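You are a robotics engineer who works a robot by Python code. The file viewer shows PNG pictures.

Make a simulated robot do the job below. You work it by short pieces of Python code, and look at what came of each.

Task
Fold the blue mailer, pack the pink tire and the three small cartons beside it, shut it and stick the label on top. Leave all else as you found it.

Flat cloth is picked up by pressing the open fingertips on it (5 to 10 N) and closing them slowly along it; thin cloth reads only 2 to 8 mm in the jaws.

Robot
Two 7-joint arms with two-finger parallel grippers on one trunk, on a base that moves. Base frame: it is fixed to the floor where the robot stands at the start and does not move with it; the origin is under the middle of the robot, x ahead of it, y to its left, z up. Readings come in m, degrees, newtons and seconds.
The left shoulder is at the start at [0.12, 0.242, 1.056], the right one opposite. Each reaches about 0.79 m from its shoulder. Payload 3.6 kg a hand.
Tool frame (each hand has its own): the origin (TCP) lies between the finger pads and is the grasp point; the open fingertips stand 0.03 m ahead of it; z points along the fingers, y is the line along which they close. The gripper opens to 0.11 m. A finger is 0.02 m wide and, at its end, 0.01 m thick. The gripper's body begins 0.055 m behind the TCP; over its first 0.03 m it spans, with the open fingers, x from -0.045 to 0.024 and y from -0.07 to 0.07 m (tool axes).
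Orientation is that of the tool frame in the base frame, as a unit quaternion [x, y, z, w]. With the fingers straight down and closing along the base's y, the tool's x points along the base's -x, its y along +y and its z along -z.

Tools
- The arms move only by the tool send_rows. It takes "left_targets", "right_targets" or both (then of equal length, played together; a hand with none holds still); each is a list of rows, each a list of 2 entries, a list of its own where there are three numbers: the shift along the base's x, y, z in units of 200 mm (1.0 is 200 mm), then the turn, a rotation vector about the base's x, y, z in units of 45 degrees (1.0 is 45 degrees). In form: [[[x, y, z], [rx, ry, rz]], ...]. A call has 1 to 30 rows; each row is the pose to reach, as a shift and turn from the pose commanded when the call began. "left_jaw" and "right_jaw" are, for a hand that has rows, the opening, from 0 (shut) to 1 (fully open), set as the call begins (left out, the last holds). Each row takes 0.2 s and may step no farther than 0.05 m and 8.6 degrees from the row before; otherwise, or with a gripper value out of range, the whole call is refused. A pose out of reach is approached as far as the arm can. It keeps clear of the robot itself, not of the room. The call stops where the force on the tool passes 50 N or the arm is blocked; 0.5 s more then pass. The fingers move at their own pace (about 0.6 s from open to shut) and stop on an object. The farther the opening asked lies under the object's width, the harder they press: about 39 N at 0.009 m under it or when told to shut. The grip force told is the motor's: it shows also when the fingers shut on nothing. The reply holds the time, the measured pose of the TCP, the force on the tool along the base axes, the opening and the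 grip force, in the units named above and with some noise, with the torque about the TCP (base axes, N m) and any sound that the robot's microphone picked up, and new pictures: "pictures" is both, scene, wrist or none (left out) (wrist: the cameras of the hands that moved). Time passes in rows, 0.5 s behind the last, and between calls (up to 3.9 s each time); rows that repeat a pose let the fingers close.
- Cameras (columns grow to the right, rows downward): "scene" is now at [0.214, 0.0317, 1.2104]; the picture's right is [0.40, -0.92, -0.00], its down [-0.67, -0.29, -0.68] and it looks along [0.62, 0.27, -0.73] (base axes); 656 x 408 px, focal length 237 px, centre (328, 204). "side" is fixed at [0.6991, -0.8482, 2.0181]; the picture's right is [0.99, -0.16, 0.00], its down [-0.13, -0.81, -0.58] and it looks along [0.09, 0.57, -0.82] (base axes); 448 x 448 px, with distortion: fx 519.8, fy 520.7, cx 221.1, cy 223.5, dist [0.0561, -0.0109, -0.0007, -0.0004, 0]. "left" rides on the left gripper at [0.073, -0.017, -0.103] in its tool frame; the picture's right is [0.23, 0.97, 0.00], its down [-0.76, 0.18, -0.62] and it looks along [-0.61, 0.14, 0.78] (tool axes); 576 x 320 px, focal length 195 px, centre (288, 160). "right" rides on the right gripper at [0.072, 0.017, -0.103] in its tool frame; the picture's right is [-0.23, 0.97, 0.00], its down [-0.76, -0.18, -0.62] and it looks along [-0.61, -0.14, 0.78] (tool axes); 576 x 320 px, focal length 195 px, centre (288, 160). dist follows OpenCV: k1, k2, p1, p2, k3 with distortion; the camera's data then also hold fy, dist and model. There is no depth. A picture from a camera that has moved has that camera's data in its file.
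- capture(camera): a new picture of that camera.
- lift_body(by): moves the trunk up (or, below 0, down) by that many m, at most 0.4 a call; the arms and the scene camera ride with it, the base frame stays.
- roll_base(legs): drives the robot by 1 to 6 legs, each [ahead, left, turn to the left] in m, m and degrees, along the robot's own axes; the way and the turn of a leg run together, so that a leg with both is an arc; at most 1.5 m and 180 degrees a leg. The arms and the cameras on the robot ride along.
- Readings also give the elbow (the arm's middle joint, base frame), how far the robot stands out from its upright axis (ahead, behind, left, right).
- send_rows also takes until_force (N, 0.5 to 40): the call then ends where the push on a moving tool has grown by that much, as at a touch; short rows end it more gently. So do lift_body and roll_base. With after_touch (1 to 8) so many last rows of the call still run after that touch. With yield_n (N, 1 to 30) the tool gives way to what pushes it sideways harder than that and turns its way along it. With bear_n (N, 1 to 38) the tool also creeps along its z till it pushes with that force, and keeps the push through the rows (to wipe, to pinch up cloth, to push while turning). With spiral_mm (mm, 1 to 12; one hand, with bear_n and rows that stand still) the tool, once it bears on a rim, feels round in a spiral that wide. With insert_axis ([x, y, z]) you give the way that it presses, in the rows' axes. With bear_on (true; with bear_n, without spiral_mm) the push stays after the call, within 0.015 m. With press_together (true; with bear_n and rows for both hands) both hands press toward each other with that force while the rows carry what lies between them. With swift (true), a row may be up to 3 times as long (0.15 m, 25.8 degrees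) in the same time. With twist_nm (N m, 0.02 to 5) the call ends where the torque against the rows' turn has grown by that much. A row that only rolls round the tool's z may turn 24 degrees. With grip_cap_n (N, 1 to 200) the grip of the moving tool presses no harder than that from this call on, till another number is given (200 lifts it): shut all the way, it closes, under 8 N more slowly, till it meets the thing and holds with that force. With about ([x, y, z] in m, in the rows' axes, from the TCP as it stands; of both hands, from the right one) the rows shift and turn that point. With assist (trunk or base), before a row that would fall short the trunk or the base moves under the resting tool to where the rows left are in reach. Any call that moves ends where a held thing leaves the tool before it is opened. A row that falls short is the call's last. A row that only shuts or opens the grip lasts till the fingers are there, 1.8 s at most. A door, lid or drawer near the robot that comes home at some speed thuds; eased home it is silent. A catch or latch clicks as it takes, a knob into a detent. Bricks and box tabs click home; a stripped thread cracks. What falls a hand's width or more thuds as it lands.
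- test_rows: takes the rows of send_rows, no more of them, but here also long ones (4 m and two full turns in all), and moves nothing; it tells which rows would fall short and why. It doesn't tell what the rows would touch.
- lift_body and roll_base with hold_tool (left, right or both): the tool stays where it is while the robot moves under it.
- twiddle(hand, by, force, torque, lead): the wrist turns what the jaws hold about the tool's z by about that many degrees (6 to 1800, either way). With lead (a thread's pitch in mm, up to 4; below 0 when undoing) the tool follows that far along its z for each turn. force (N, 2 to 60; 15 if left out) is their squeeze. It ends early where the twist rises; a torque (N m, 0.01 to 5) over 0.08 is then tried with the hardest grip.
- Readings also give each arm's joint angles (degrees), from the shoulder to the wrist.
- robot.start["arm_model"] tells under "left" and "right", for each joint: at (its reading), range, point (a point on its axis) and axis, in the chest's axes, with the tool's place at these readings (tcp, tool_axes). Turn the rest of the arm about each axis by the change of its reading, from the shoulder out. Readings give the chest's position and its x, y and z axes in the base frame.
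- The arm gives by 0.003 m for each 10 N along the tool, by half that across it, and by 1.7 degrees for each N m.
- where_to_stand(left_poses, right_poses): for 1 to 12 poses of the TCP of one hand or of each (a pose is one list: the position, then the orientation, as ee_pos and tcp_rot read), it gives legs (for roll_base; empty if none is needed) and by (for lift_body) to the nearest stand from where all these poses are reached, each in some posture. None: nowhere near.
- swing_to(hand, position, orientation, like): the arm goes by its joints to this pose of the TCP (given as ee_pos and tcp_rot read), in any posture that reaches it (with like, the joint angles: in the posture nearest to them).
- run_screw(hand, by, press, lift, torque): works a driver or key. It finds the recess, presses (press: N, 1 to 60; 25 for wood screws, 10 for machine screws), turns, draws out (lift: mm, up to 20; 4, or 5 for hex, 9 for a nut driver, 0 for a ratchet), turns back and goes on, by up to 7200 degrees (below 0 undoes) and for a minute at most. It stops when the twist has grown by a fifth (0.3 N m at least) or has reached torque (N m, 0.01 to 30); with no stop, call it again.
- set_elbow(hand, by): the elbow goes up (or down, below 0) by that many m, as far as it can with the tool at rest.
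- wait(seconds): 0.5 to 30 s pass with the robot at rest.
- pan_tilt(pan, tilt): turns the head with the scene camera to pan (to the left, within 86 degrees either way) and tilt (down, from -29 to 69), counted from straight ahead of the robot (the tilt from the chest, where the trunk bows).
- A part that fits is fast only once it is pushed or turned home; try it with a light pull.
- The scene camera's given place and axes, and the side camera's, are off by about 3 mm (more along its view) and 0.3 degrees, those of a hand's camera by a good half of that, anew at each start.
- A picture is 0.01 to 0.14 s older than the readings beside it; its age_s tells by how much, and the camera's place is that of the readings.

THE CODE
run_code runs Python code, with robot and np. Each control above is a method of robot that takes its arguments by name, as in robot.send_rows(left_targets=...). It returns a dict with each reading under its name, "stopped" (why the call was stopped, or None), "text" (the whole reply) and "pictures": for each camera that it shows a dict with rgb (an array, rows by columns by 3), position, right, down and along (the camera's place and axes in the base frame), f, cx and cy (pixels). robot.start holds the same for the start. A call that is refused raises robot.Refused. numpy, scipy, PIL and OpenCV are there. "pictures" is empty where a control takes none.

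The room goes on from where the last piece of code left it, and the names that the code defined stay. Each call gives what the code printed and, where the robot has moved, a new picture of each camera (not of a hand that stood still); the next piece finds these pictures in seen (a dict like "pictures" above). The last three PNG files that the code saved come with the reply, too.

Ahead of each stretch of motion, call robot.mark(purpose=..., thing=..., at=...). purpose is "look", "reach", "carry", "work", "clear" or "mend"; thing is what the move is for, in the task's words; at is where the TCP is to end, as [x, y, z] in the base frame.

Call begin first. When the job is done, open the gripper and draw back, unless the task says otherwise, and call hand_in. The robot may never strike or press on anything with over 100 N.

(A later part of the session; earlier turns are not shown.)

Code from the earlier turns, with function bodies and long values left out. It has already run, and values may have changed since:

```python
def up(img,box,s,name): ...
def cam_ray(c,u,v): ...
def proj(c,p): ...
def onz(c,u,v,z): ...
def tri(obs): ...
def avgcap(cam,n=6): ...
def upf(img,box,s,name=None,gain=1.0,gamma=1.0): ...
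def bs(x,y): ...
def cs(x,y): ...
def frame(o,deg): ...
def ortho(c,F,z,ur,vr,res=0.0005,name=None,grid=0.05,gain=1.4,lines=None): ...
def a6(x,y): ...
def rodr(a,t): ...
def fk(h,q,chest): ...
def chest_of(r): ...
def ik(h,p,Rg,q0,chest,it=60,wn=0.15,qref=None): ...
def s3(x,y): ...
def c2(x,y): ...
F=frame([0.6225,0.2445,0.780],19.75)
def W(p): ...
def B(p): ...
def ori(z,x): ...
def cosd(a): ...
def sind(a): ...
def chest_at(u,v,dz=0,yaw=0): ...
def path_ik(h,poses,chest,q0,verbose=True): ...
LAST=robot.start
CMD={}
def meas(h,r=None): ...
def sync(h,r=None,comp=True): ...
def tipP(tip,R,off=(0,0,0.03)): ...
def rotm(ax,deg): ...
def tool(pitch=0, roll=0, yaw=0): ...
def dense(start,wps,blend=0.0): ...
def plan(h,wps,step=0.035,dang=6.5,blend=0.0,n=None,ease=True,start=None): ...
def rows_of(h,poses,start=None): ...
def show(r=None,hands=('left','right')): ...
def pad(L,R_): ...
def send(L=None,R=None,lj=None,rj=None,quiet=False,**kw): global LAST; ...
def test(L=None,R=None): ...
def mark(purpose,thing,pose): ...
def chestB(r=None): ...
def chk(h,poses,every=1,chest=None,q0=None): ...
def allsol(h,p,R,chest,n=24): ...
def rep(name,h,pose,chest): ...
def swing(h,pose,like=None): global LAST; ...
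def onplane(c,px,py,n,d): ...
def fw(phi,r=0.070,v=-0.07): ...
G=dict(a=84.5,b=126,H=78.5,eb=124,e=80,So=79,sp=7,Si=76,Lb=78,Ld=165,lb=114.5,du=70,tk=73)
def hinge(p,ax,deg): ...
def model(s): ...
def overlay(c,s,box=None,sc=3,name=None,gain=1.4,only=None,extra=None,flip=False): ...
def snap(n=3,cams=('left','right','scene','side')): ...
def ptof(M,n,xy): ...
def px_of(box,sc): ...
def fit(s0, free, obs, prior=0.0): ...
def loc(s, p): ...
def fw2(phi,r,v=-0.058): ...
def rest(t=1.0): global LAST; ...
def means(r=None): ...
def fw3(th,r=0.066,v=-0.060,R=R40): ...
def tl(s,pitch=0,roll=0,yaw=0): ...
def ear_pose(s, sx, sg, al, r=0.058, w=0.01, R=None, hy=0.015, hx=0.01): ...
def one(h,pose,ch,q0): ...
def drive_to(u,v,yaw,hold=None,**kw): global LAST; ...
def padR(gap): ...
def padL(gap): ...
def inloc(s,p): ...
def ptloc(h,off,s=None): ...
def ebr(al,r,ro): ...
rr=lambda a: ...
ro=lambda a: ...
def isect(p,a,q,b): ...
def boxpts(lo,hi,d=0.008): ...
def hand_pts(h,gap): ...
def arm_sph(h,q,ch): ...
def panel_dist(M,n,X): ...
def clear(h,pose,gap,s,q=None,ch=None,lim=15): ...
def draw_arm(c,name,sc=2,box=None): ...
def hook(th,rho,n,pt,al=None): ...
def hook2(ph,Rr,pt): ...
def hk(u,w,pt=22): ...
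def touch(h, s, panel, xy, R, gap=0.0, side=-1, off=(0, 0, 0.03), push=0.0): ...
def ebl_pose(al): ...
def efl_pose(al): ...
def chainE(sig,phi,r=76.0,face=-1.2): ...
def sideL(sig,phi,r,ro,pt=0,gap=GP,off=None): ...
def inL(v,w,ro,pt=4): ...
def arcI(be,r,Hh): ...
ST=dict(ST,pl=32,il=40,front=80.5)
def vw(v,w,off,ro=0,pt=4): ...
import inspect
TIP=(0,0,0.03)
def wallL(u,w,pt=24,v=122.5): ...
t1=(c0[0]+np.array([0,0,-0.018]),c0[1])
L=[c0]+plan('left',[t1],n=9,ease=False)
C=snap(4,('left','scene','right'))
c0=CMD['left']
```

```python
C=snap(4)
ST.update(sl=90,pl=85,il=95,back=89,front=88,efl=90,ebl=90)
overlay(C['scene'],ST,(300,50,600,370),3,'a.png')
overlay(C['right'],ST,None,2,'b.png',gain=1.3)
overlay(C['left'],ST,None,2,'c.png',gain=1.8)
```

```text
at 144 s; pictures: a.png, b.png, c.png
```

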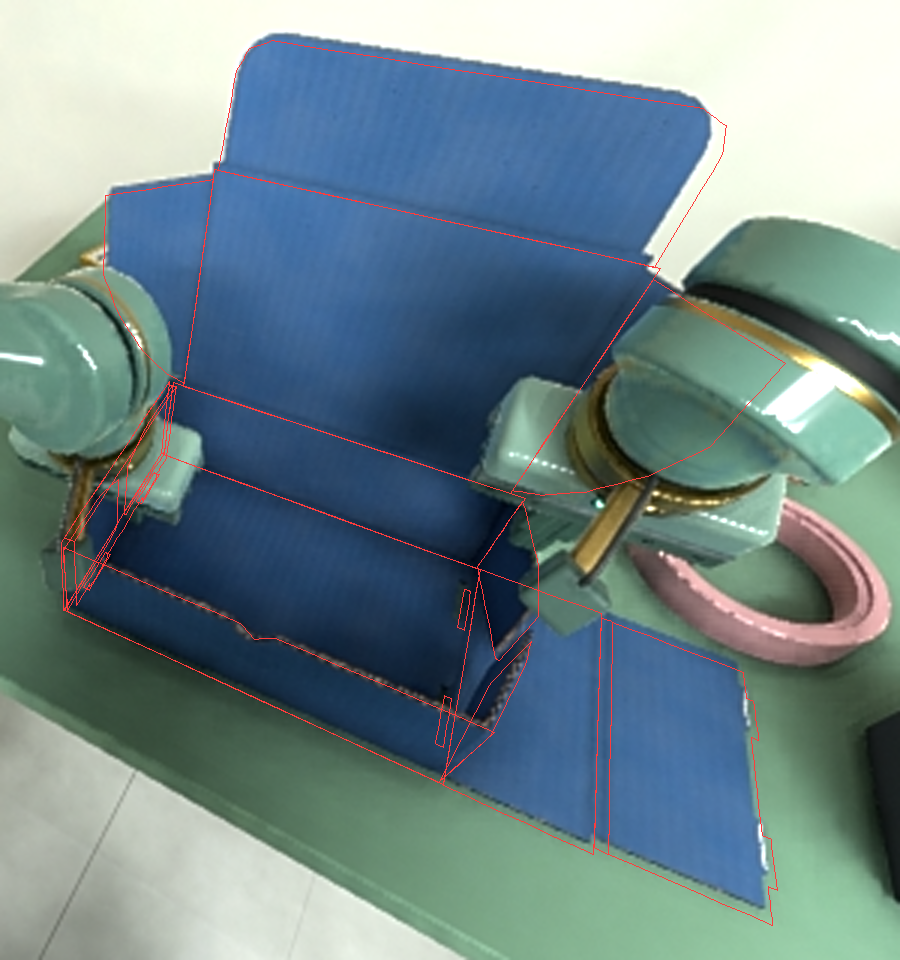

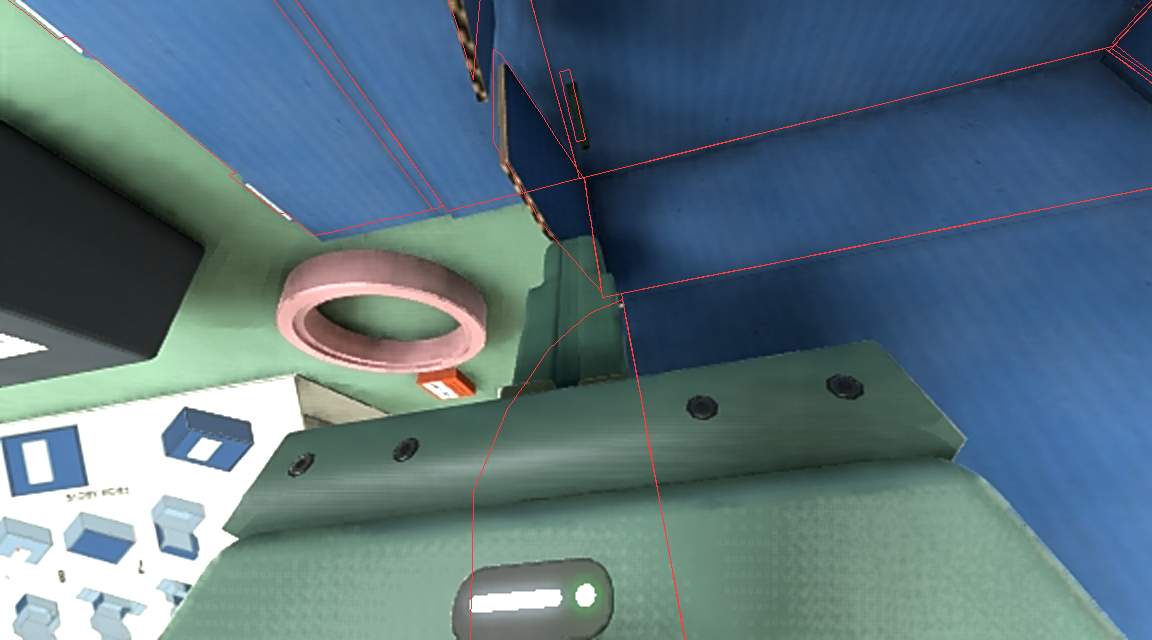

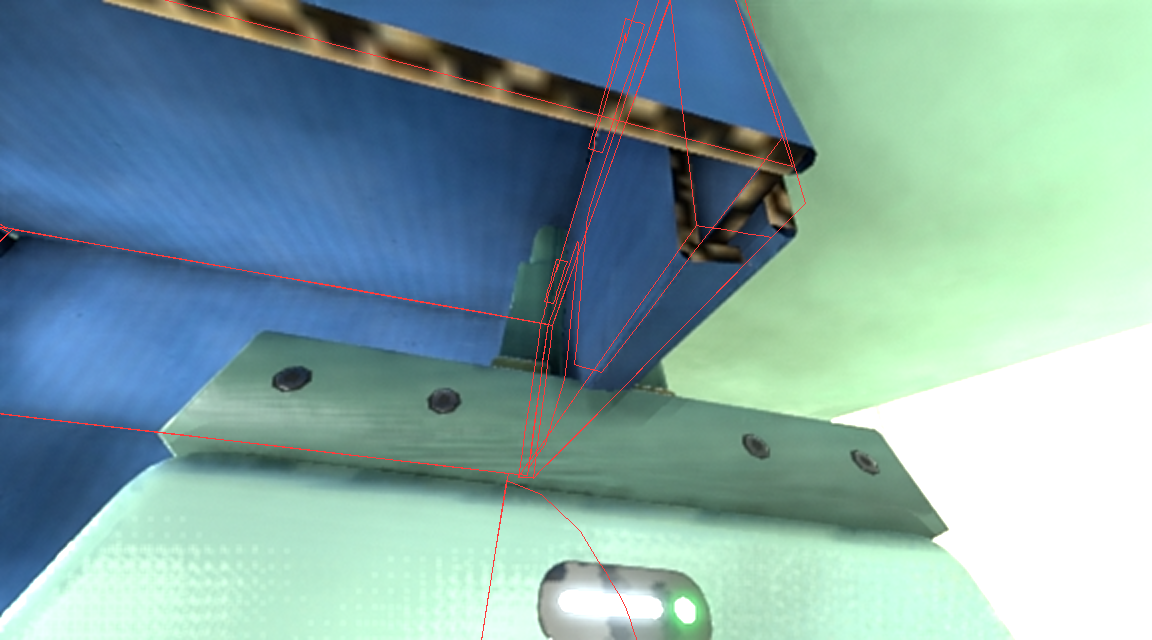

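```python
ps=px_of((300,50,600,370),3); pr=px_of((0,0,576,320),2)
cs,cr,cl=C['scene'],C['right'],C['left']
obs=[(cs,ps(764,906),'ir',1),(cs,ps(739,660),'ir',10),(cr,pr(322,240),'ir',10),(cr,pr(453,217),'sr',2),(cs,ps(591,841),'sr',1),
     (cr,pr(578,115),'base',(45,-120.3)),(cs,ps(652,256),'lid',3),(cs,ps(214,163),'lid',2),(cl,pr(590,150),'base',(-27.5,120.3))]
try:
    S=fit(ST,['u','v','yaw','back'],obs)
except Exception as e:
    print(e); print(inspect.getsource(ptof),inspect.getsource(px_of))
print(G)
```

```text
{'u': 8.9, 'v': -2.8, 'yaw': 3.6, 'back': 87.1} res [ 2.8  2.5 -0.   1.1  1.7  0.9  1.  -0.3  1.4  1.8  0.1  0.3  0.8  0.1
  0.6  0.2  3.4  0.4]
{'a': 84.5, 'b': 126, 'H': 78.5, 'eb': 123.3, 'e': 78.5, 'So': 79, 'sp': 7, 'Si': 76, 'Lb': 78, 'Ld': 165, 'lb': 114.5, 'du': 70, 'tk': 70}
at 144 s; pictures: none, as the robot has not moved
```

```python
ST.update(S); ST['front']=88
def ebr_pose(al,r=57,hh=42):
    pt=np.interp(al,[70,110,160],[20,22,27]); ro=np.interp(al,[70,110,160],[6,6,0])
    return touch('right',dict(ST,ebr=al),'ebr',(84.5+hh,-123.3-r),tl(ST,pt,ro))
def efr_pose(al,r=57,hh=42):
    pt=np.interp(al,[70,110,150],[10,5,0]); ro=np.interp(al,[70,110,160],[6,6,0])
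    return touch('right',dict(ST,efr=al),'efr',(-84.5-hh,-123.3-r),tl(ST,pt,ro))
ch=chestB(); q=LAST['right_joint angles']
print(ptloc('right',TIP))
for nm,f,als in (('ebr',ebr_pose,(66,90,110,130,150,171)),('efr',efr_pose,(66,90,110,130,150,171))):
    for al in als:
        P=f(al); q,ep,er,_=ik('right',P[0],P[1],q,ch)
        print(nm,al,np.round(inloc(ST,P[0]+0.03*P[1][:,2])*1000),np.round(q).astype(int),round(ep,4),clear('right',P,0,dict(ST,**{nm:al}),q))
```

```text
[  50.6 -130.9   78.6]
ebr 66 [  43. -166.   46.] [ 118   41 -110  116 -128   78 -118] 0.0 {'fing-ebr': 0}
ebr 90 [  30. -138.   46.] [ 119   37 -111  118 -131   79 -112] 0.0 {'fing-ebr': 0}
ebr 110 [  28. -117.   46.] [ 120   32 -112  117 -131   78 -108] 0.0 {'fing-ebr': 0}
ebr 130 [ 34. -98.  46.] [ 122   26 -114  114 -132   79 -104] 0.0 {'fing-ebr': 0}
ebr 150 [ 46. -81.  46.] [ 123   21 -116  110 -132   79 -103] 0.0 {'fing-ebr': 0}
ebr 171 [ 66. -69.  44.] [ 123   17 -116  104 -131   78 -105] 0.0 {'fing-ebr': 0}
efr 66 [ -41. -161.   45.] [ 118   44 -107  126 -123   84 -117] 0.0 {'fing-efr': 0}
efr 90 [ -29. -138.   45.] [ 117   38 -106  120 -118   84 -119] 0.0 {'fing-efr': 0}
efr 110 [ -26. -120.   46.] [ 117   35 -106  116 -115   85 -120] 0.0 {'fing-efr': 0}
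efr 130 [ -30. -101.   45.] [ 118   29 -106  112 -112   87 -121] 0.0 {'fing-efr': 0}
efr 150 [-43. -82.  45.] [ 118   24 -106  109 -109   89 -120] 0.0 {'fing-efr': 0}
efr 171 [-64. -69.  44.] [ 118   21 -106  111 -110   90 -115] 0.0 {'fing-efr': 0}
at 144 s; pictures: none, as the robot has not moved
```

```python
c0=CMD['right']
a0=(loc(ST,[0.046,-0.150,0.083])-0.03*c0[1][:,2],c0[1])
p66=ebr_pose(68); a1=(p66[0]+np.array([0,0,0.022]),p66[1])
R1=plan('right',[a0,a1,p66]+[ebr_pose(a) for a in (80,95,110,125,140,152,160)],step=0.016,dang=5,blend=0.008)
R1+=[ebr_pose(a) for a in (165,168.5,171)]
Lh=(CMD['left'][0]+np.array([0,0,0.006]),CMD['left'][1])
print(len(R1))
mark('work','fold the back right ear in',R1[-1])
r=send(plan('left',[Lh],n=2,ease=False),R1,lj=0.0,grip_cap_n=30)
print(ptloc('right',TIP))
```

```text
15
left tip [ 14.  120.2   8.4] z [ 0.37  0.03 -0.93] x [-0.93 -0.05 -0.38] F [-4.64  1.88 19.4 ] M [0.009 0.411 0.04 ] gap 8.9 grip 39.4 q [  95   40  -89  118   88 -100  106] dcmd [-2.   0.6  3.8]
right tip [ 80.2 -67.5  45.7] z [ 0.46  0.03 -0.89] x [-0.89 -0.05 -0.46] F [-1.28  0.57  0.6 ] M [ 0.044  0.005 -0.01 ] gap 0.0 grip 30.7 q [ 121   18 -115  105 -133   80 -106] dcmd [ 0.6 -0.3  0.9]
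t 147.8 stopped None ["left joints allow a turn about the tool's z of: [280.0, -60.0]", "right joints allow a turn about the tool's z of: [300.0, -80.0]", 'stops so far: 1, the hardest at 52 N']
[ 67.  -69.1  45.4]
at 148 s; pictures: scene, right, side
```

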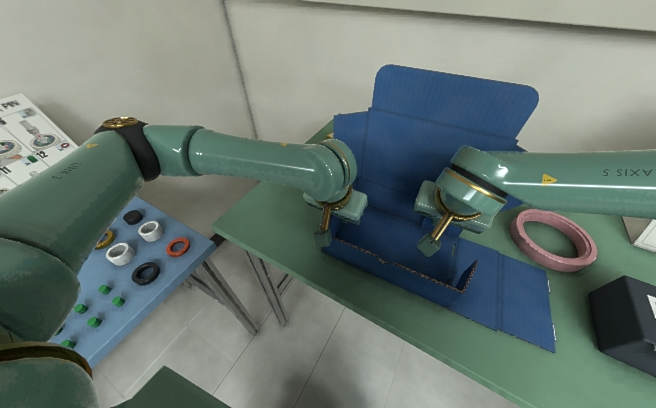

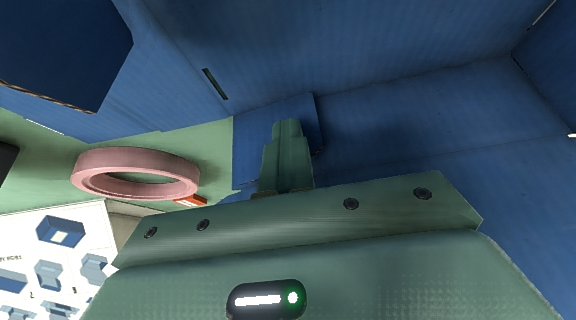

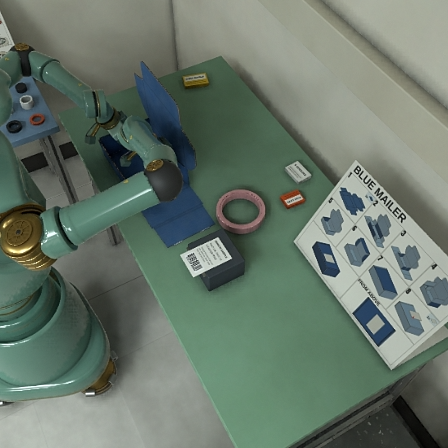

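```python
p68=efr_pose(69)
R1=plan('right',[ebr_pose(a) for a in (152,130,110,92,78)]+[(p68[0]+np.array([0.012,-0.002,0]),p68[1]),p68],step=0.022,dang=6,blend=0.008)
print(len(R1))
mark('reach','the front right ear',R1[-1])
r=send(None,R1)
C=snap(3,('scene','right'))
S=dict(ST,ebr=90)
overlay(C['scene'],S,(300,50,600,370),3,'a.png')
overlay(C['right'],S,None,2,'b.png',gain=1.3)
```

```text
9
left tip [ 13.9 120.    8.4] z [ 0.37  0.02 -0.93] x [-0.93 -0.05 -0.37] F [-3.18  2.1  21.6 ] M [-0.075  0.856 -0.03 ] gap 8.8 grip 38.6 q [  95   40  -89  118   88 -100  106] dcmd [-2.   0.5  3.8]
right tip [ -18.6 -163.6   46.8] z [ 0.17  0.11 -0.98] x [-0.98 -0.04 -0.18] F [ 0.4  -0.36  0.7 ] M [-0.012  0.026  0.   ] gap 0.0 grip 30.5 q [ 124   41 -113  126 -118   79 -113] dcmd [0.7 0.3 1.4]
t 150.0 stopped None ["right joints allow a turn about the tool's z of: [320.0, -60.0]", 'stops so far: 1, the hardest at 52 N']
at 150 s; pictures: scene, right, side, a.png, b.png
```

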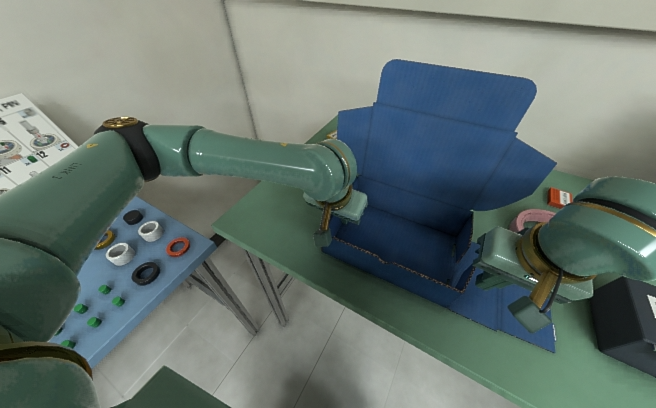

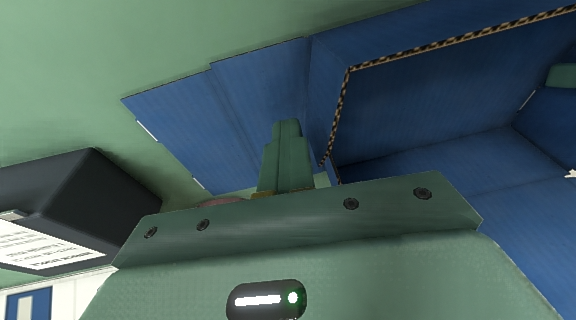

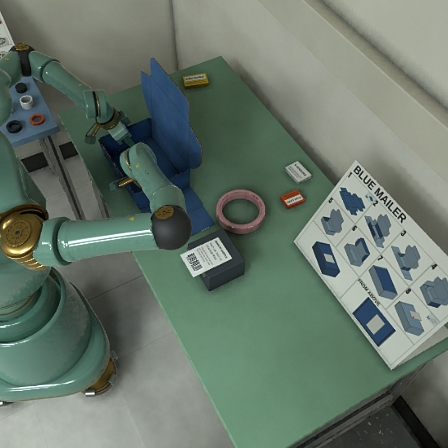

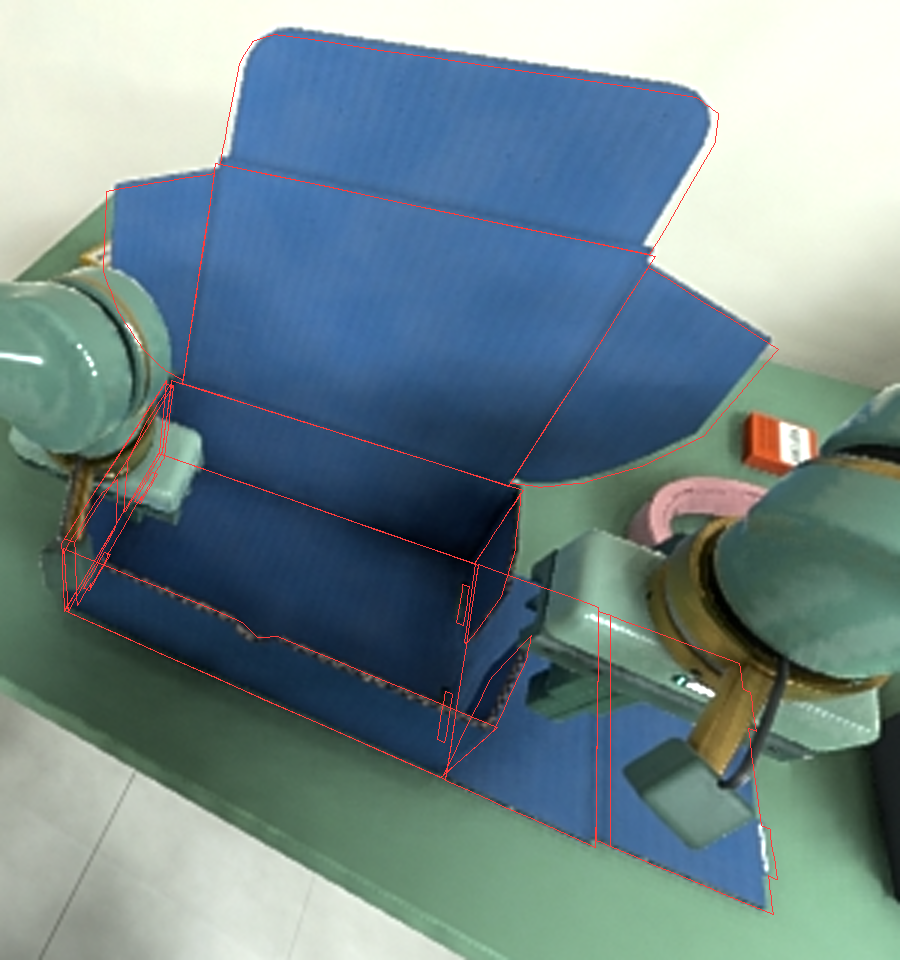

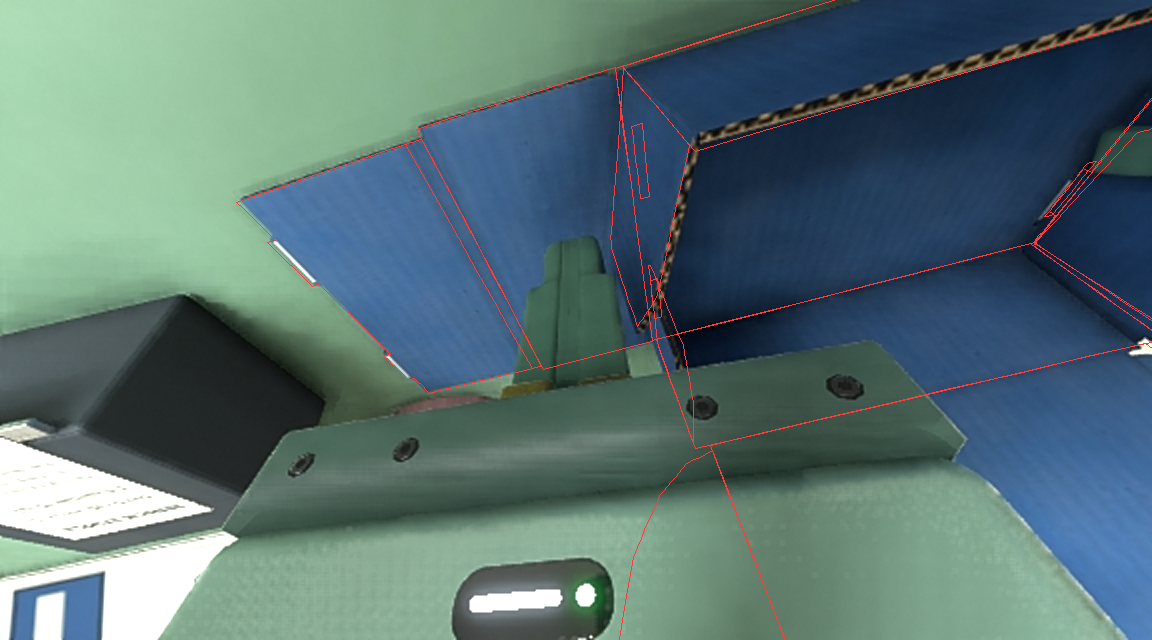

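```python
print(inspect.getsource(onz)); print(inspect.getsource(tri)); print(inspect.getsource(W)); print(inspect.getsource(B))
cr=C['right']
for p in ((185,295),(323,402)):
    print(np.round(B(onz(cr,(p[0]/2-.5,p[1]/2-.5),0.7803))*1000,1))
for p in ((80,430),(245,492),(210,510),(50,428),(0,445)):
    print(p,np.round(B(onz(cr,(p[0]/2-.5,p[1]/2-.5),0.85))*1000,1))
```

```text
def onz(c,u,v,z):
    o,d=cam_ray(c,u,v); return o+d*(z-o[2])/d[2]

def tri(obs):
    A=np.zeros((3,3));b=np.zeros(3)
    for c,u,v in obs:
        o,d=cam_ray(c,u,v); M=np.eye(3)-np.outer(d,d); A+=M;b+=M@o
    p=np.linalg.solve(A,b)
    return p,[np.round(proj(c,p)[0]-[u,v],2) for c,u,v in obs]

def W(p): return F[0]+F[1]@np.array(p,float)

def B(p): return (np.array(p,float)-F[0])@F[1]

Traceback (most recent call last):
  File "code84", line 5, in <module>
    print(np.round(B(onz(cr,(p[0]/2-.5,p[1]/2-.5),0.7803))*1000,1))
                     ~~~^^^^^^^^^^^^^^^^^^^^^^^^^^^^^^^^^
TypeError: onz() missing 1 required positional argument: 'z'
at 150 s; pictures: none, as the robot has not moved
```

```python
def ont(c,px,w=0.0003): return B(onz(c,px[0],px[1],0.78+w))
for p in ((185,295),(323,402)):
    print(np.round(ont(cr,(p[0]/2-.5,p[1]/2-.5))*1000,1))
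for p in ((80,430),(245,492),(210,510),(50,428),(0,445)):
    print(p,np.round(ont(cr,(p[0]/2-.5,p[1]/2-.5),0.07)*1000,1))
ST['ebr']=89
# finger outline in the tool frame, from the hand picture (near face x=+0.01)
p,R=meas('right')
for px in ((598,240),(604,273),(614,275),(629,375),(546,250),(543,284),(528,290),(514,385)):
    o,d=cam_ray(cr,px[0]/2-.5,px[1]/2-.5); o=(B(o)-p)@R; d=(d@F[1])@R; X=o+d*(0.01-o[0])/d[0]; print(px,np.round(X*1000,1))
```

```text
[-1.37e+01 -3.55e+02  3.00e-01]
[ 9.200e+01 -3.554e+02  3.000e-01]
(80, 430) [ -10.4 -360.8   70. ]
(245, 492) [  63.8 -357.1   70. ]
(210, 510) [  75.5 -386.8   70. ]
(50, 428) [ -15.  -367.1   70. ]
(0, 445) [ -11.8 -391.3   70. ]
(598, 240) [10.  10.5 24.5]
(604, 273) [10.  11.4  1.6]
(614, 275) [10.  14.4 -0.7]
(629, 375) [ 10.   14.6 -42.7]
(546, 250) [10.  -8.9 25.3]
(543, 284) [10.  -8.5  2.3]
(528, 290) [ 10.  -13.4   0.5]
(514, 385) [ 10.  -12.7 -40. ]
at 150 s; pictures: none, as the robot has not moved
```

```python
R1=plan('right',[efr_pose(a) for a in (80,95,110,125,140,152,162)],step=0.016,dang=5,blend=0.008)
R1+=[efr_pose(a) for a in (167,171,173.5)]
print(len(R1))
mark('work','fold the front right ear in',R1[-1])
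r=send(None,R1)
print(ptloc('right',TIP))
```

```text
11
left tip [ 13.9 120.    8.4] z [ 0.37  0.02 -0.93] x [-0.93 -0.05 -0.37] F [-3.53  2.01 22.  ] M [-0.068  1.023 -0.06 ] gap 8.8 grip 39.4 q [  95   40  -89  118   88 -100  106] dcmd [-1.9  0.5  3.8]
right tip [-51.9 -73.7  45.5] z [ 0.01 -0.   -1.  ] x [-1.   -0.06 -0.01] F [0.79 0.14 0.2 ] M [ 0.003 -0.022  0.   ] gap 0.0 grip 30.5 q [ 121   20 -109  112 -107   86 -113] dcmd [1.5 1.3 1.1]
t 152.4 stopped None ["right joints allow a turn about the tool's z of: [320.0, -60.0]", 'stops so far: 1, the hardest at 52 N']
[-65.1 -66.9  45.2]
at 152 s; pictures: scene, right, side
```

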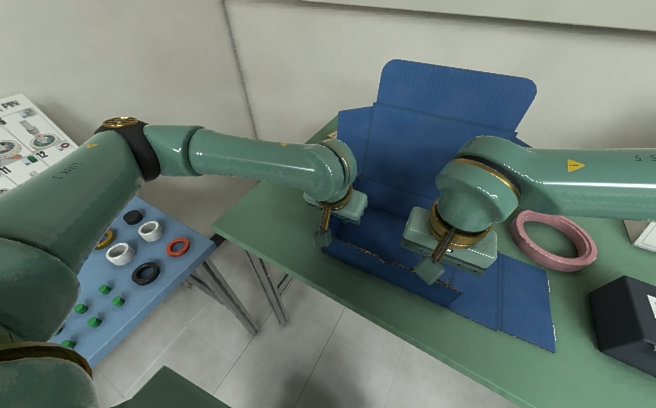

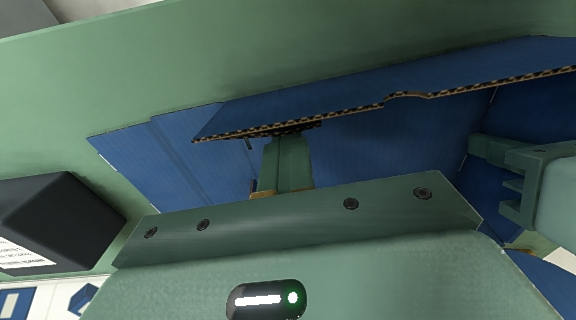

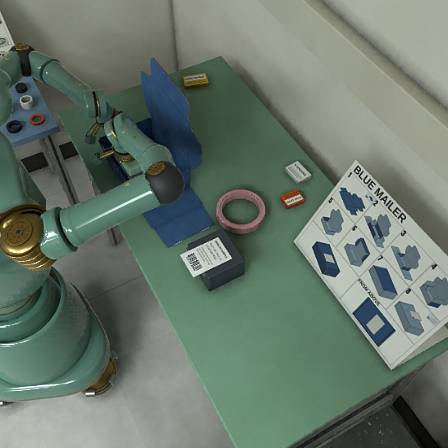

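```python
sync('left')
pl,Rl=meas('left')
ST2=dict(ST,v=ST['v']+50,efr=90)
def left_hold(dv,ang,dz=0.0):
    ax=rotm([0,0,1],ST['yaw'])@np.array([1.,0,0]); piv=loc(ST,[0,0.1275,0]); Q=rotm(ax,ang)
    return (piv+Q@(pl-piv)+np.array([0,dv,dz]),Q@Rl)
RB=lambda g=0:(0,g/2+0.0095,0.029)
RP=lambda g:(0,g/2,0.03)
UR=0.002
def vwR(v,w,off,ro,pt=6,u=None,s=None):
    s=s or ST2; return tipP(loc(s,[UR if u is None else u,v/1000,w/1000]),tl(s,pt,ro),off)
pre=vwR(-299,16,RB(),28)
Ra=plan('right',[efr_pose(a) for a in (155,135,115,97,82)]+[vwR(-245,58,RB(),18),vwR(-297,56,RB(),26),pre],step=0.026,dang=5.5,blend=0.012)
print(len(Ra))
for i,P in enumerate(Ra): print(i,np.round(inloc(ST,P[0]+0.03*P[1][:,2])*1000))
q=chk('right',Ra,4)
La=plan('left',[left_hold(0,0,0.0005)],n=2,ease=False)
La+= [La[-1]]*3
La+=plan('left',[left_hold(0.02,-2,0.0012),left_hold(0.05,-5.5,0.0005)],n=6,start=La[-1])
chk('left',La,5)
# the fold's path
keys=[(-280,22,28),]
def chainR(sig,phi,r): 
    e=chainE(sig,phi,r,-1.5)*1000; return -e[0],e[1]
for sig,phi,r,ro,g in ((30,3,66,28,0),(60,5,60,28,0),(88,8,58,14,0),(91,45,58,4,0.07),(91,90,58,0,0.07)):
    v,w=chainR(sig,phi,r); P=vwR(v,w,RB(g),ro); q,ep,er,_=ik('right',P[0],P[1],q,chestB())
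    print(sig,phi,round(v),round(w),np.round(q).astype(int),round(ep,4),clear('right',P,g,dict(ST2,sr=sig,pr=phi/2,ir=phi/2),q))
```

```text
12
0 [-56. -74.  45.]
1 [-38. -89.  45.]
2 [ -29. -110.   45.]
3 [ -28. -133.   45.]
4 [ -26. -156.   47.]
5 [ -14. -174.   49.]
6 [  -2. -193.   52.]
7 [   5. -213.   53.]
8 [   5. -236.   52.]
9 [   5. -255.   44.]
10 [   5. -257.   20.]
11 [   5. -257.   11.]
0 [-43 -80  75] [ 119   22 -106  111 -109   89 -117] err 0.000 0.0 elb [-0.06 -0.36  0.34] wr [-0.04 -0.08  0.26]
4 [ -11 -164   76] [ 116   43 -105  122 -119   83 -121] err 0.000 0.0 elb [-0.09 -0.47  0.31] wr [-0.04 -0.19  0.26]
8 [  27 -250   80] [ 105   64  -93  115 -105   76 -148] err 0.000 0.0 elb [-0.16 -0.55  0.27] wr [ 0.01 -0.32  0.25]
11 [  28 -273   37] [  93   68  -89  112 -101   68 -155] err 0.000 0.0 elb [-0.19 -0.57  0.25] wr [ 0.01 -0.36  0.2 ]
0 [  4 119  33] [  92   40  -87  118   88 -101  106] err 0.000 0.0 elb [-0.19  0.38  0.22] wr [-0.07  0.11  0.21]
5 [  3 125  37] [  92   41  -86  118   88 -101  105] err 0.000 0.0 elb [-0.19  0.38  0.22] wr [-0.07  0.12  0.21]
10 [  3 173  37] [ 85  51 -77 119  87 -94  93] err 0.000 0.0 elb [-0.24  0.42  0.2 ] wr [-0.07  0.18  0.21]
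30 3 -257 79 [ 102   63  -87  115 -101   75 -147] 0.0 {'fing-ir': -1}
60 5 -195 130 [ 110   54  -87  115 -101   79 -137] 0.0 {'fing-ir': -1}
88 8 -124 145 [ 122   33  -96  107 -105   88 -128] 0.0 {'fing-ir': -1}
91 45 -81 128 [ 126   24 -102  103 -106   93 -128] 0.0 {'fing-ir': -1}
91 90 -62 86 [ 123   17 -106   99 -108   91 -124] 0.0 {'fing-ir': -1}
at 152 s; pictures: none, as the robot has not moved
```

```python
Ra=plan('right',[efr_pose(a) for a in (155,135,115,97,82)]+[vwR(-245,66,RB(),18),vwR(-300,64,RB(),26),pre],step=0.026,dang=5.5,blend=0.012)
print(len(Ra))
mark('reach','the mailer\'s right side flap',pre)
r=send(La,Ra)
print(ptloc('right',RB(),ST2))
C=snap(3,('scene','right'))
S=dict(ST2,rl=-4.5,w=0.3+127.5*sind(4.5))
overlay(C['scene'],S,(260,50,600,370),3,'a.png')
overlay(C['right'],S,None,2,'b.png',gain=1.3)
```

```text
12
left tip [ 14.1 172.6  10.7] z [ 0.39 -0.05 -0.92] x [-0.92 -0.09 -0.39] F [ 1.13 -1.89  5.6 ] M [0.041 0.559 0.12 ] gap 8.8 grip 39.1 q [ 91  51 -85 120  86 -90  95] dcmd [-0.2  1.4  1.3]
right tip [  31.6 -257.4   13.2] z [ 0.08  0.44 -0.89] x [-1.   -0.01 -0.09] F [-1.65  5.16 10.8 ] M [-1.116  0.294 -0.21 ] gap 0.0 grip 30.4 q [ 111   66 -109  112  -95   61 -152] dcmd [1.1 2.5 2.7]
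t 155.3 stopped None ["left joints allow a turn about the tool's z of: [260.0, -70.0]", "right joints allow a turn about the tool's z of: [320.0, -20.0]", 'stops so far: 1, the hardest at 52 N']
[   3.4 -297.3   18. ]
at 155 s; pictures: scene, right, left, side, a.png, b.png
```

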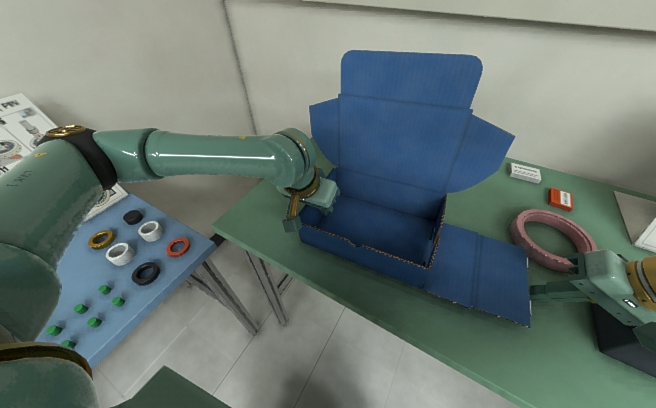

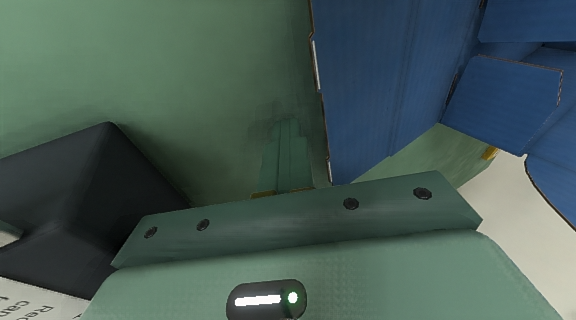

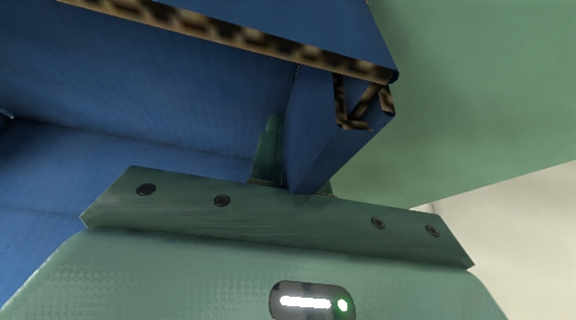

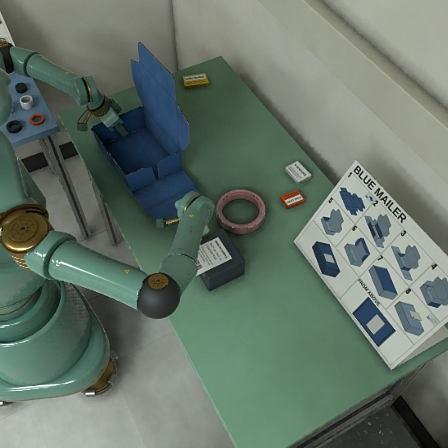

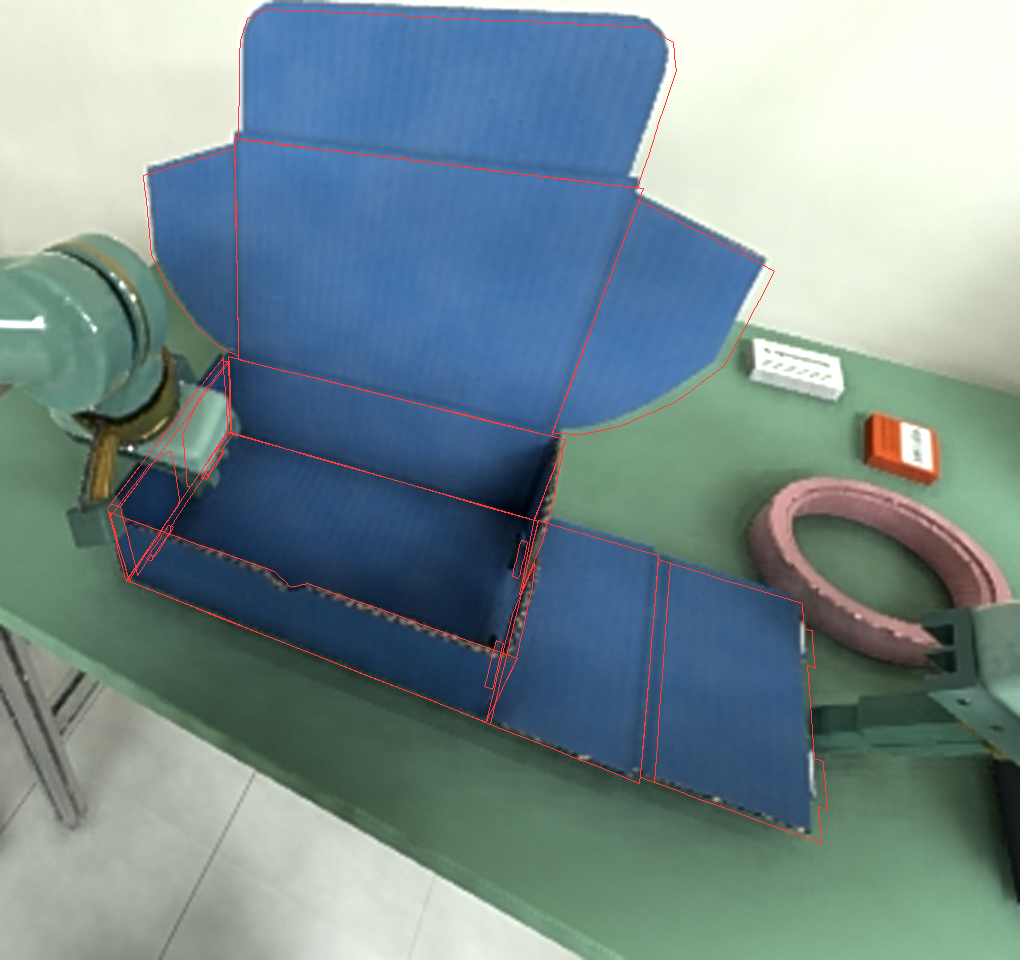

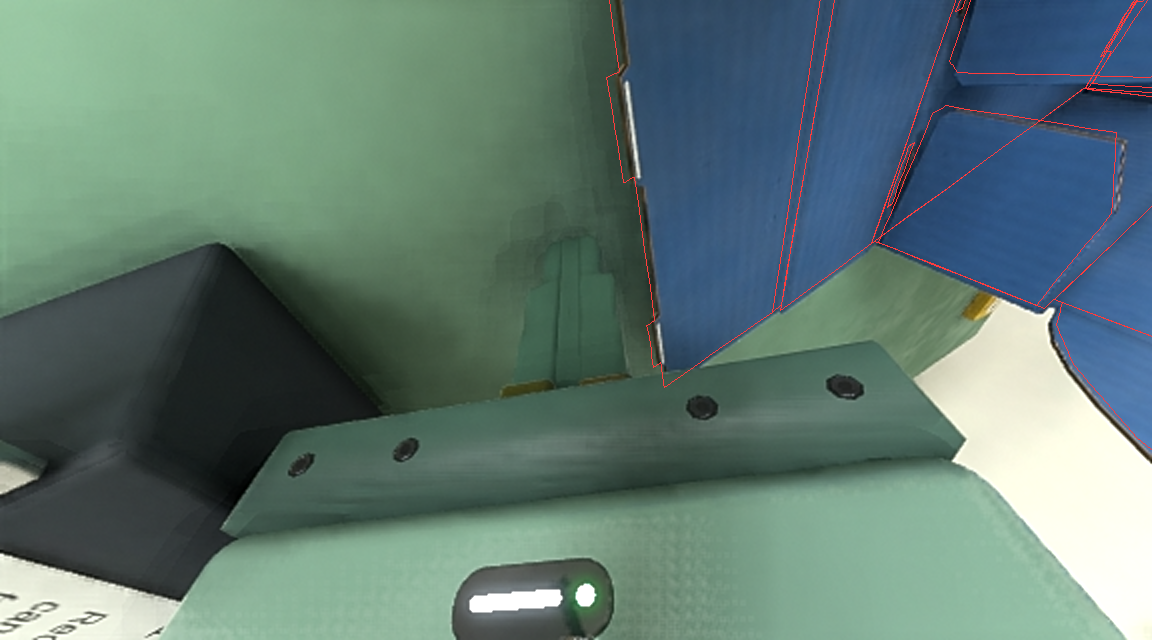

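```python
ps=px_of((260,50,600,370),3); cs,cr=C['scene'],C['right']
obs=[(cs,ps(808,829),'ir',1),(cs,ps(801,603),'ir',10),(cr,pr(779,312),'sr',2),(cs,ps(636,774),'sr',1),(cr,pr(622,30),'ir',1,10),(cr,pr(652,280),'ir',1,10),
     (cr,pr(876,243),'base',3),(cs,ps(128,580),'base',1),(cs,ps(490,720),'base',0),(cs,ps(638,180),'lid',3),(cs,ps(235,133),'lid',2)]
S3=fit(S,['u','v','w','yaw','rl','back'],obs)
M=model(S3); e=ptof(M,'ir',(0,-288)); print('edge',np.round(inloc(ST2,e)*1000,1))
for p in ((217,243),):
    print(np.round(ont(cr,pr(*p))*1000,1))
p,R=meas('right')
for y in (-0.058,-0.07): print(np.round((p+R@np.array([0,y,-0.055]))*1000,1))
overlay(C['scene'],None,(520,220,656,380),6,'a.png',gain=1.5)
```

```text
{'u': 11.0, 'v': 49.8, 'w': 9.7, 'yaw': 3.9, 'rl': -4.5, 'back': 85.2} res [ 2.5  2.1 -1.5 -1.5  1.8 -0.1 -0.1  0.9 -0.5  1.1 -1.5  0.9 -0.9 -0.7
 -0.7 -0.5 -0.1  0.3  0.6  0.3]
edge [   3.6 -284.5   33.6]
[-1.540e+01 -3.542e+02  3.000e-01]
[  27.9 -347.1   63.4]
[  28.4 -357.9   58.1]
at 155 s; pictures: a.png
```

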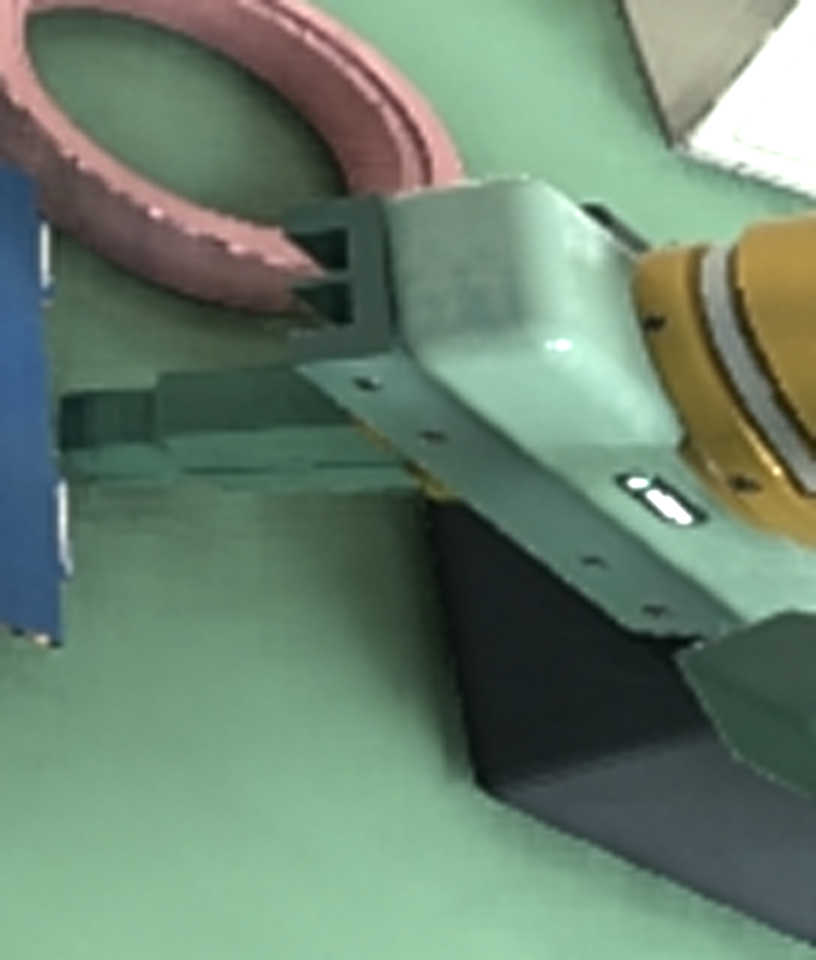

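```python
ST2.update(u=S3['u'],v=S3['v'],yaw=S3['yaw'],back=85.5)
sync('right')
def rampR(sig,d=16.5,ro=28):
    E=np.array([-126-162*cosd(sig)-1.5*sind(sig),1.5+162*sind(sig)-1.5*cosd(sig)])
    x=E+d*np.array([sind(ro),-cosd(ro)]); return vwR(x[0],x[1],RB(),ro)
R1=[vwR(-294,21,RB(),27),vwR(-285,19,RB(),28),vwR(-279.5,18,RB(),28),rampR(12.5)]
R1+=plan('right',[rampR(s) for s in (16,22,28,34,40)],step=0.013,start=R1[-1])
L1=[CMD['left']]*3+plan('left',[left_hold(0.05,-0.0,-0.002)],n=5,ease=False)
print(len(R1))
mark('work','fold the mailer\'s right side up',R1[-1])
r=send(L1,R1)
print(ptloc('right',RB(),ST2))
```

```text
12
left tip [ 13.5 170.5   9.6] z [ 0.37  0.02 -0.93] x [-0.93 -0.04 -0.37] F [-1.84  3.74 11.3 ] M [-0.185  0.906 -0.14 ] gap 8.8 grip 38.9 q [ 93  48 -87 119  88 -96  98] dcmd [-0.5  0.5  3.2]
right tip [  29.2 -204.1   86.5] z [ 0.08  0.5  -0.86] x [-0.99 -0.02 -0.1 ] F [ 0.31 -1.49 -0.7 ] M [-0.044  0.026 -0.02 ] gap 0.0 grip 30.6 q [ 119   62 -105  116  -92   65 -145] dcmd [-1.1 -4.1  1.2]
t 158.0 stopped None ["left joints allow a turn about the tool's z of: [270.0, -70.0]", "right joints allow a turn about the tool's z of: [310.0, -20.0]", 'stops so far: 1, the hardest at 52 N']
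[   0.7 -246.7   91.7]
at 158 s; pictures: scene, right, left, side
```

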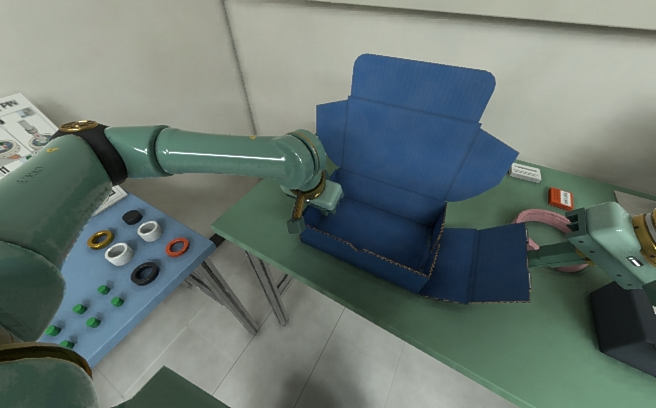

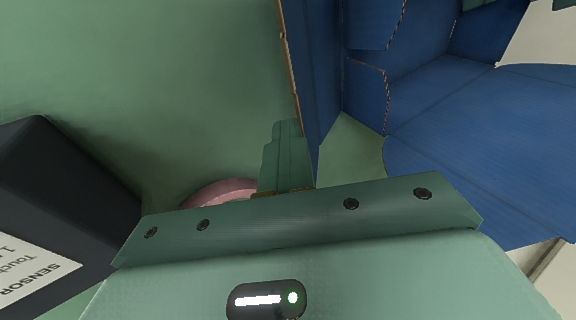

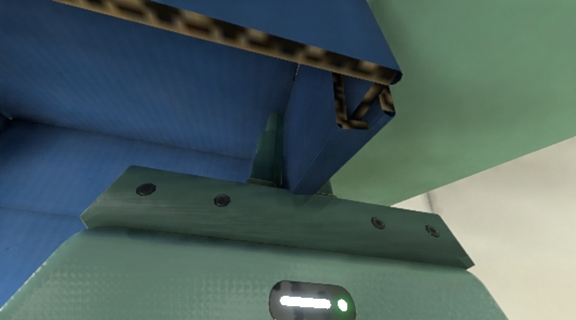

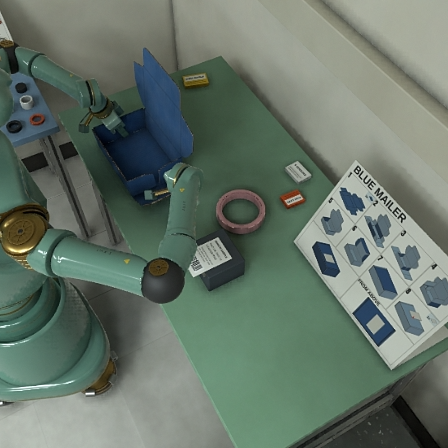

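```python
C=snap(3,('scene','right'))
S=dict(ST2,sr=25,pr=12,ir=12)
overlay(C['scene'],S,(260,50,600,370),3,'a.png')
overlay(C['right'],S,(200,0,460,200),4,'b.png',gain=1.6,only=['sr','pr','ir','ebr','efr','base'])
```

```text
at 158 s; pictures: a.png, b.png
```

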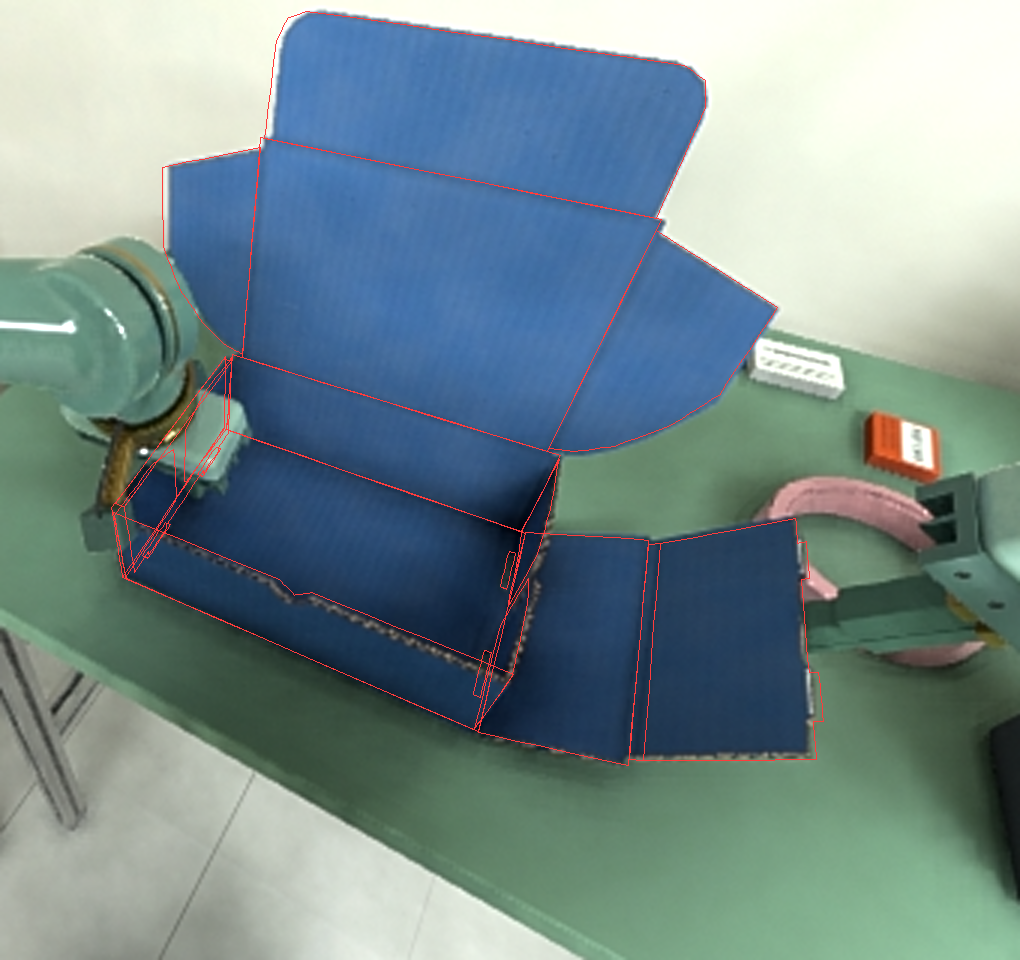

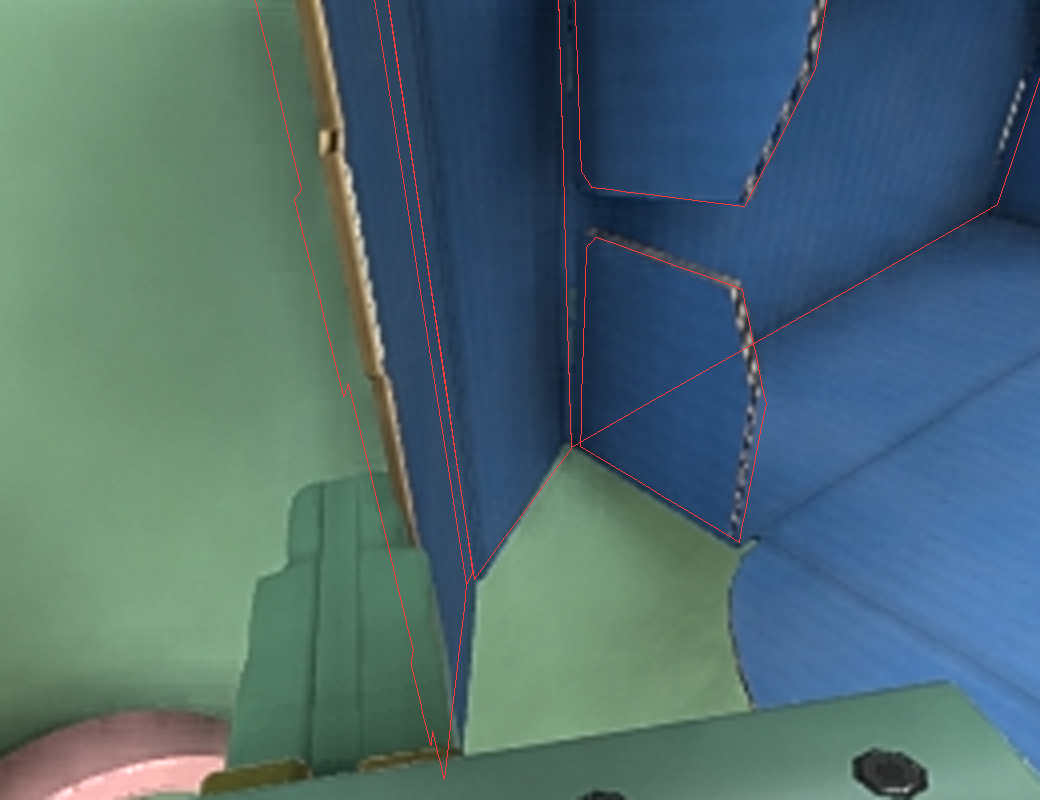

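```python
cs,cr=C['scene'],C['right']; pr2=px_of((200,0,460,200),4)
obs=[(cs,ps(811,754),'ir',1),(cs,ps(796,519),'ir',10),(cr,pr2(478,582),'sr',2),(cs,ps(629,762),'sr',1),(cr,pr2(318,60),'ir',1,10),(cr,pr2(398,480),'ir',1,10)]
S4=fit(S,['sr','pr','ir'],obs,prior=0.05)
M=model(S4); e=ptof(M,'ir',(0,-288)); p,R=meas('right'); print('edge',np.round(inloc(ST2,e)*1000,1),'in tool',np.round((e-p)@R*1000,1))
keys=[(33,32,60,28),(45,42,60,27),(58,46,60,24),(72,47,60,18),(86,48,60,11)]
for sig,phi,r_,ro in keys: print(np.round(chainR(sig,phi,r_),1))
```

```text
{'sr': 26.3, 'pr': 11.6, 'ir': 13.9} res [ 0.6 -0.4 -1.1 -2.1  0.2 -0.4 -0.3  0.7 -1.   1. ]
edge [   0.  -249.4  100.5] in tool [-0.3 11.5 20.1]
[-223.6  103.6]
[-189.3  123.6]
[-155.9  134. ]
[-122.   136.8]
[-88.5 131.1]
at 158 s; pictures: none, as the robot has not moved
```

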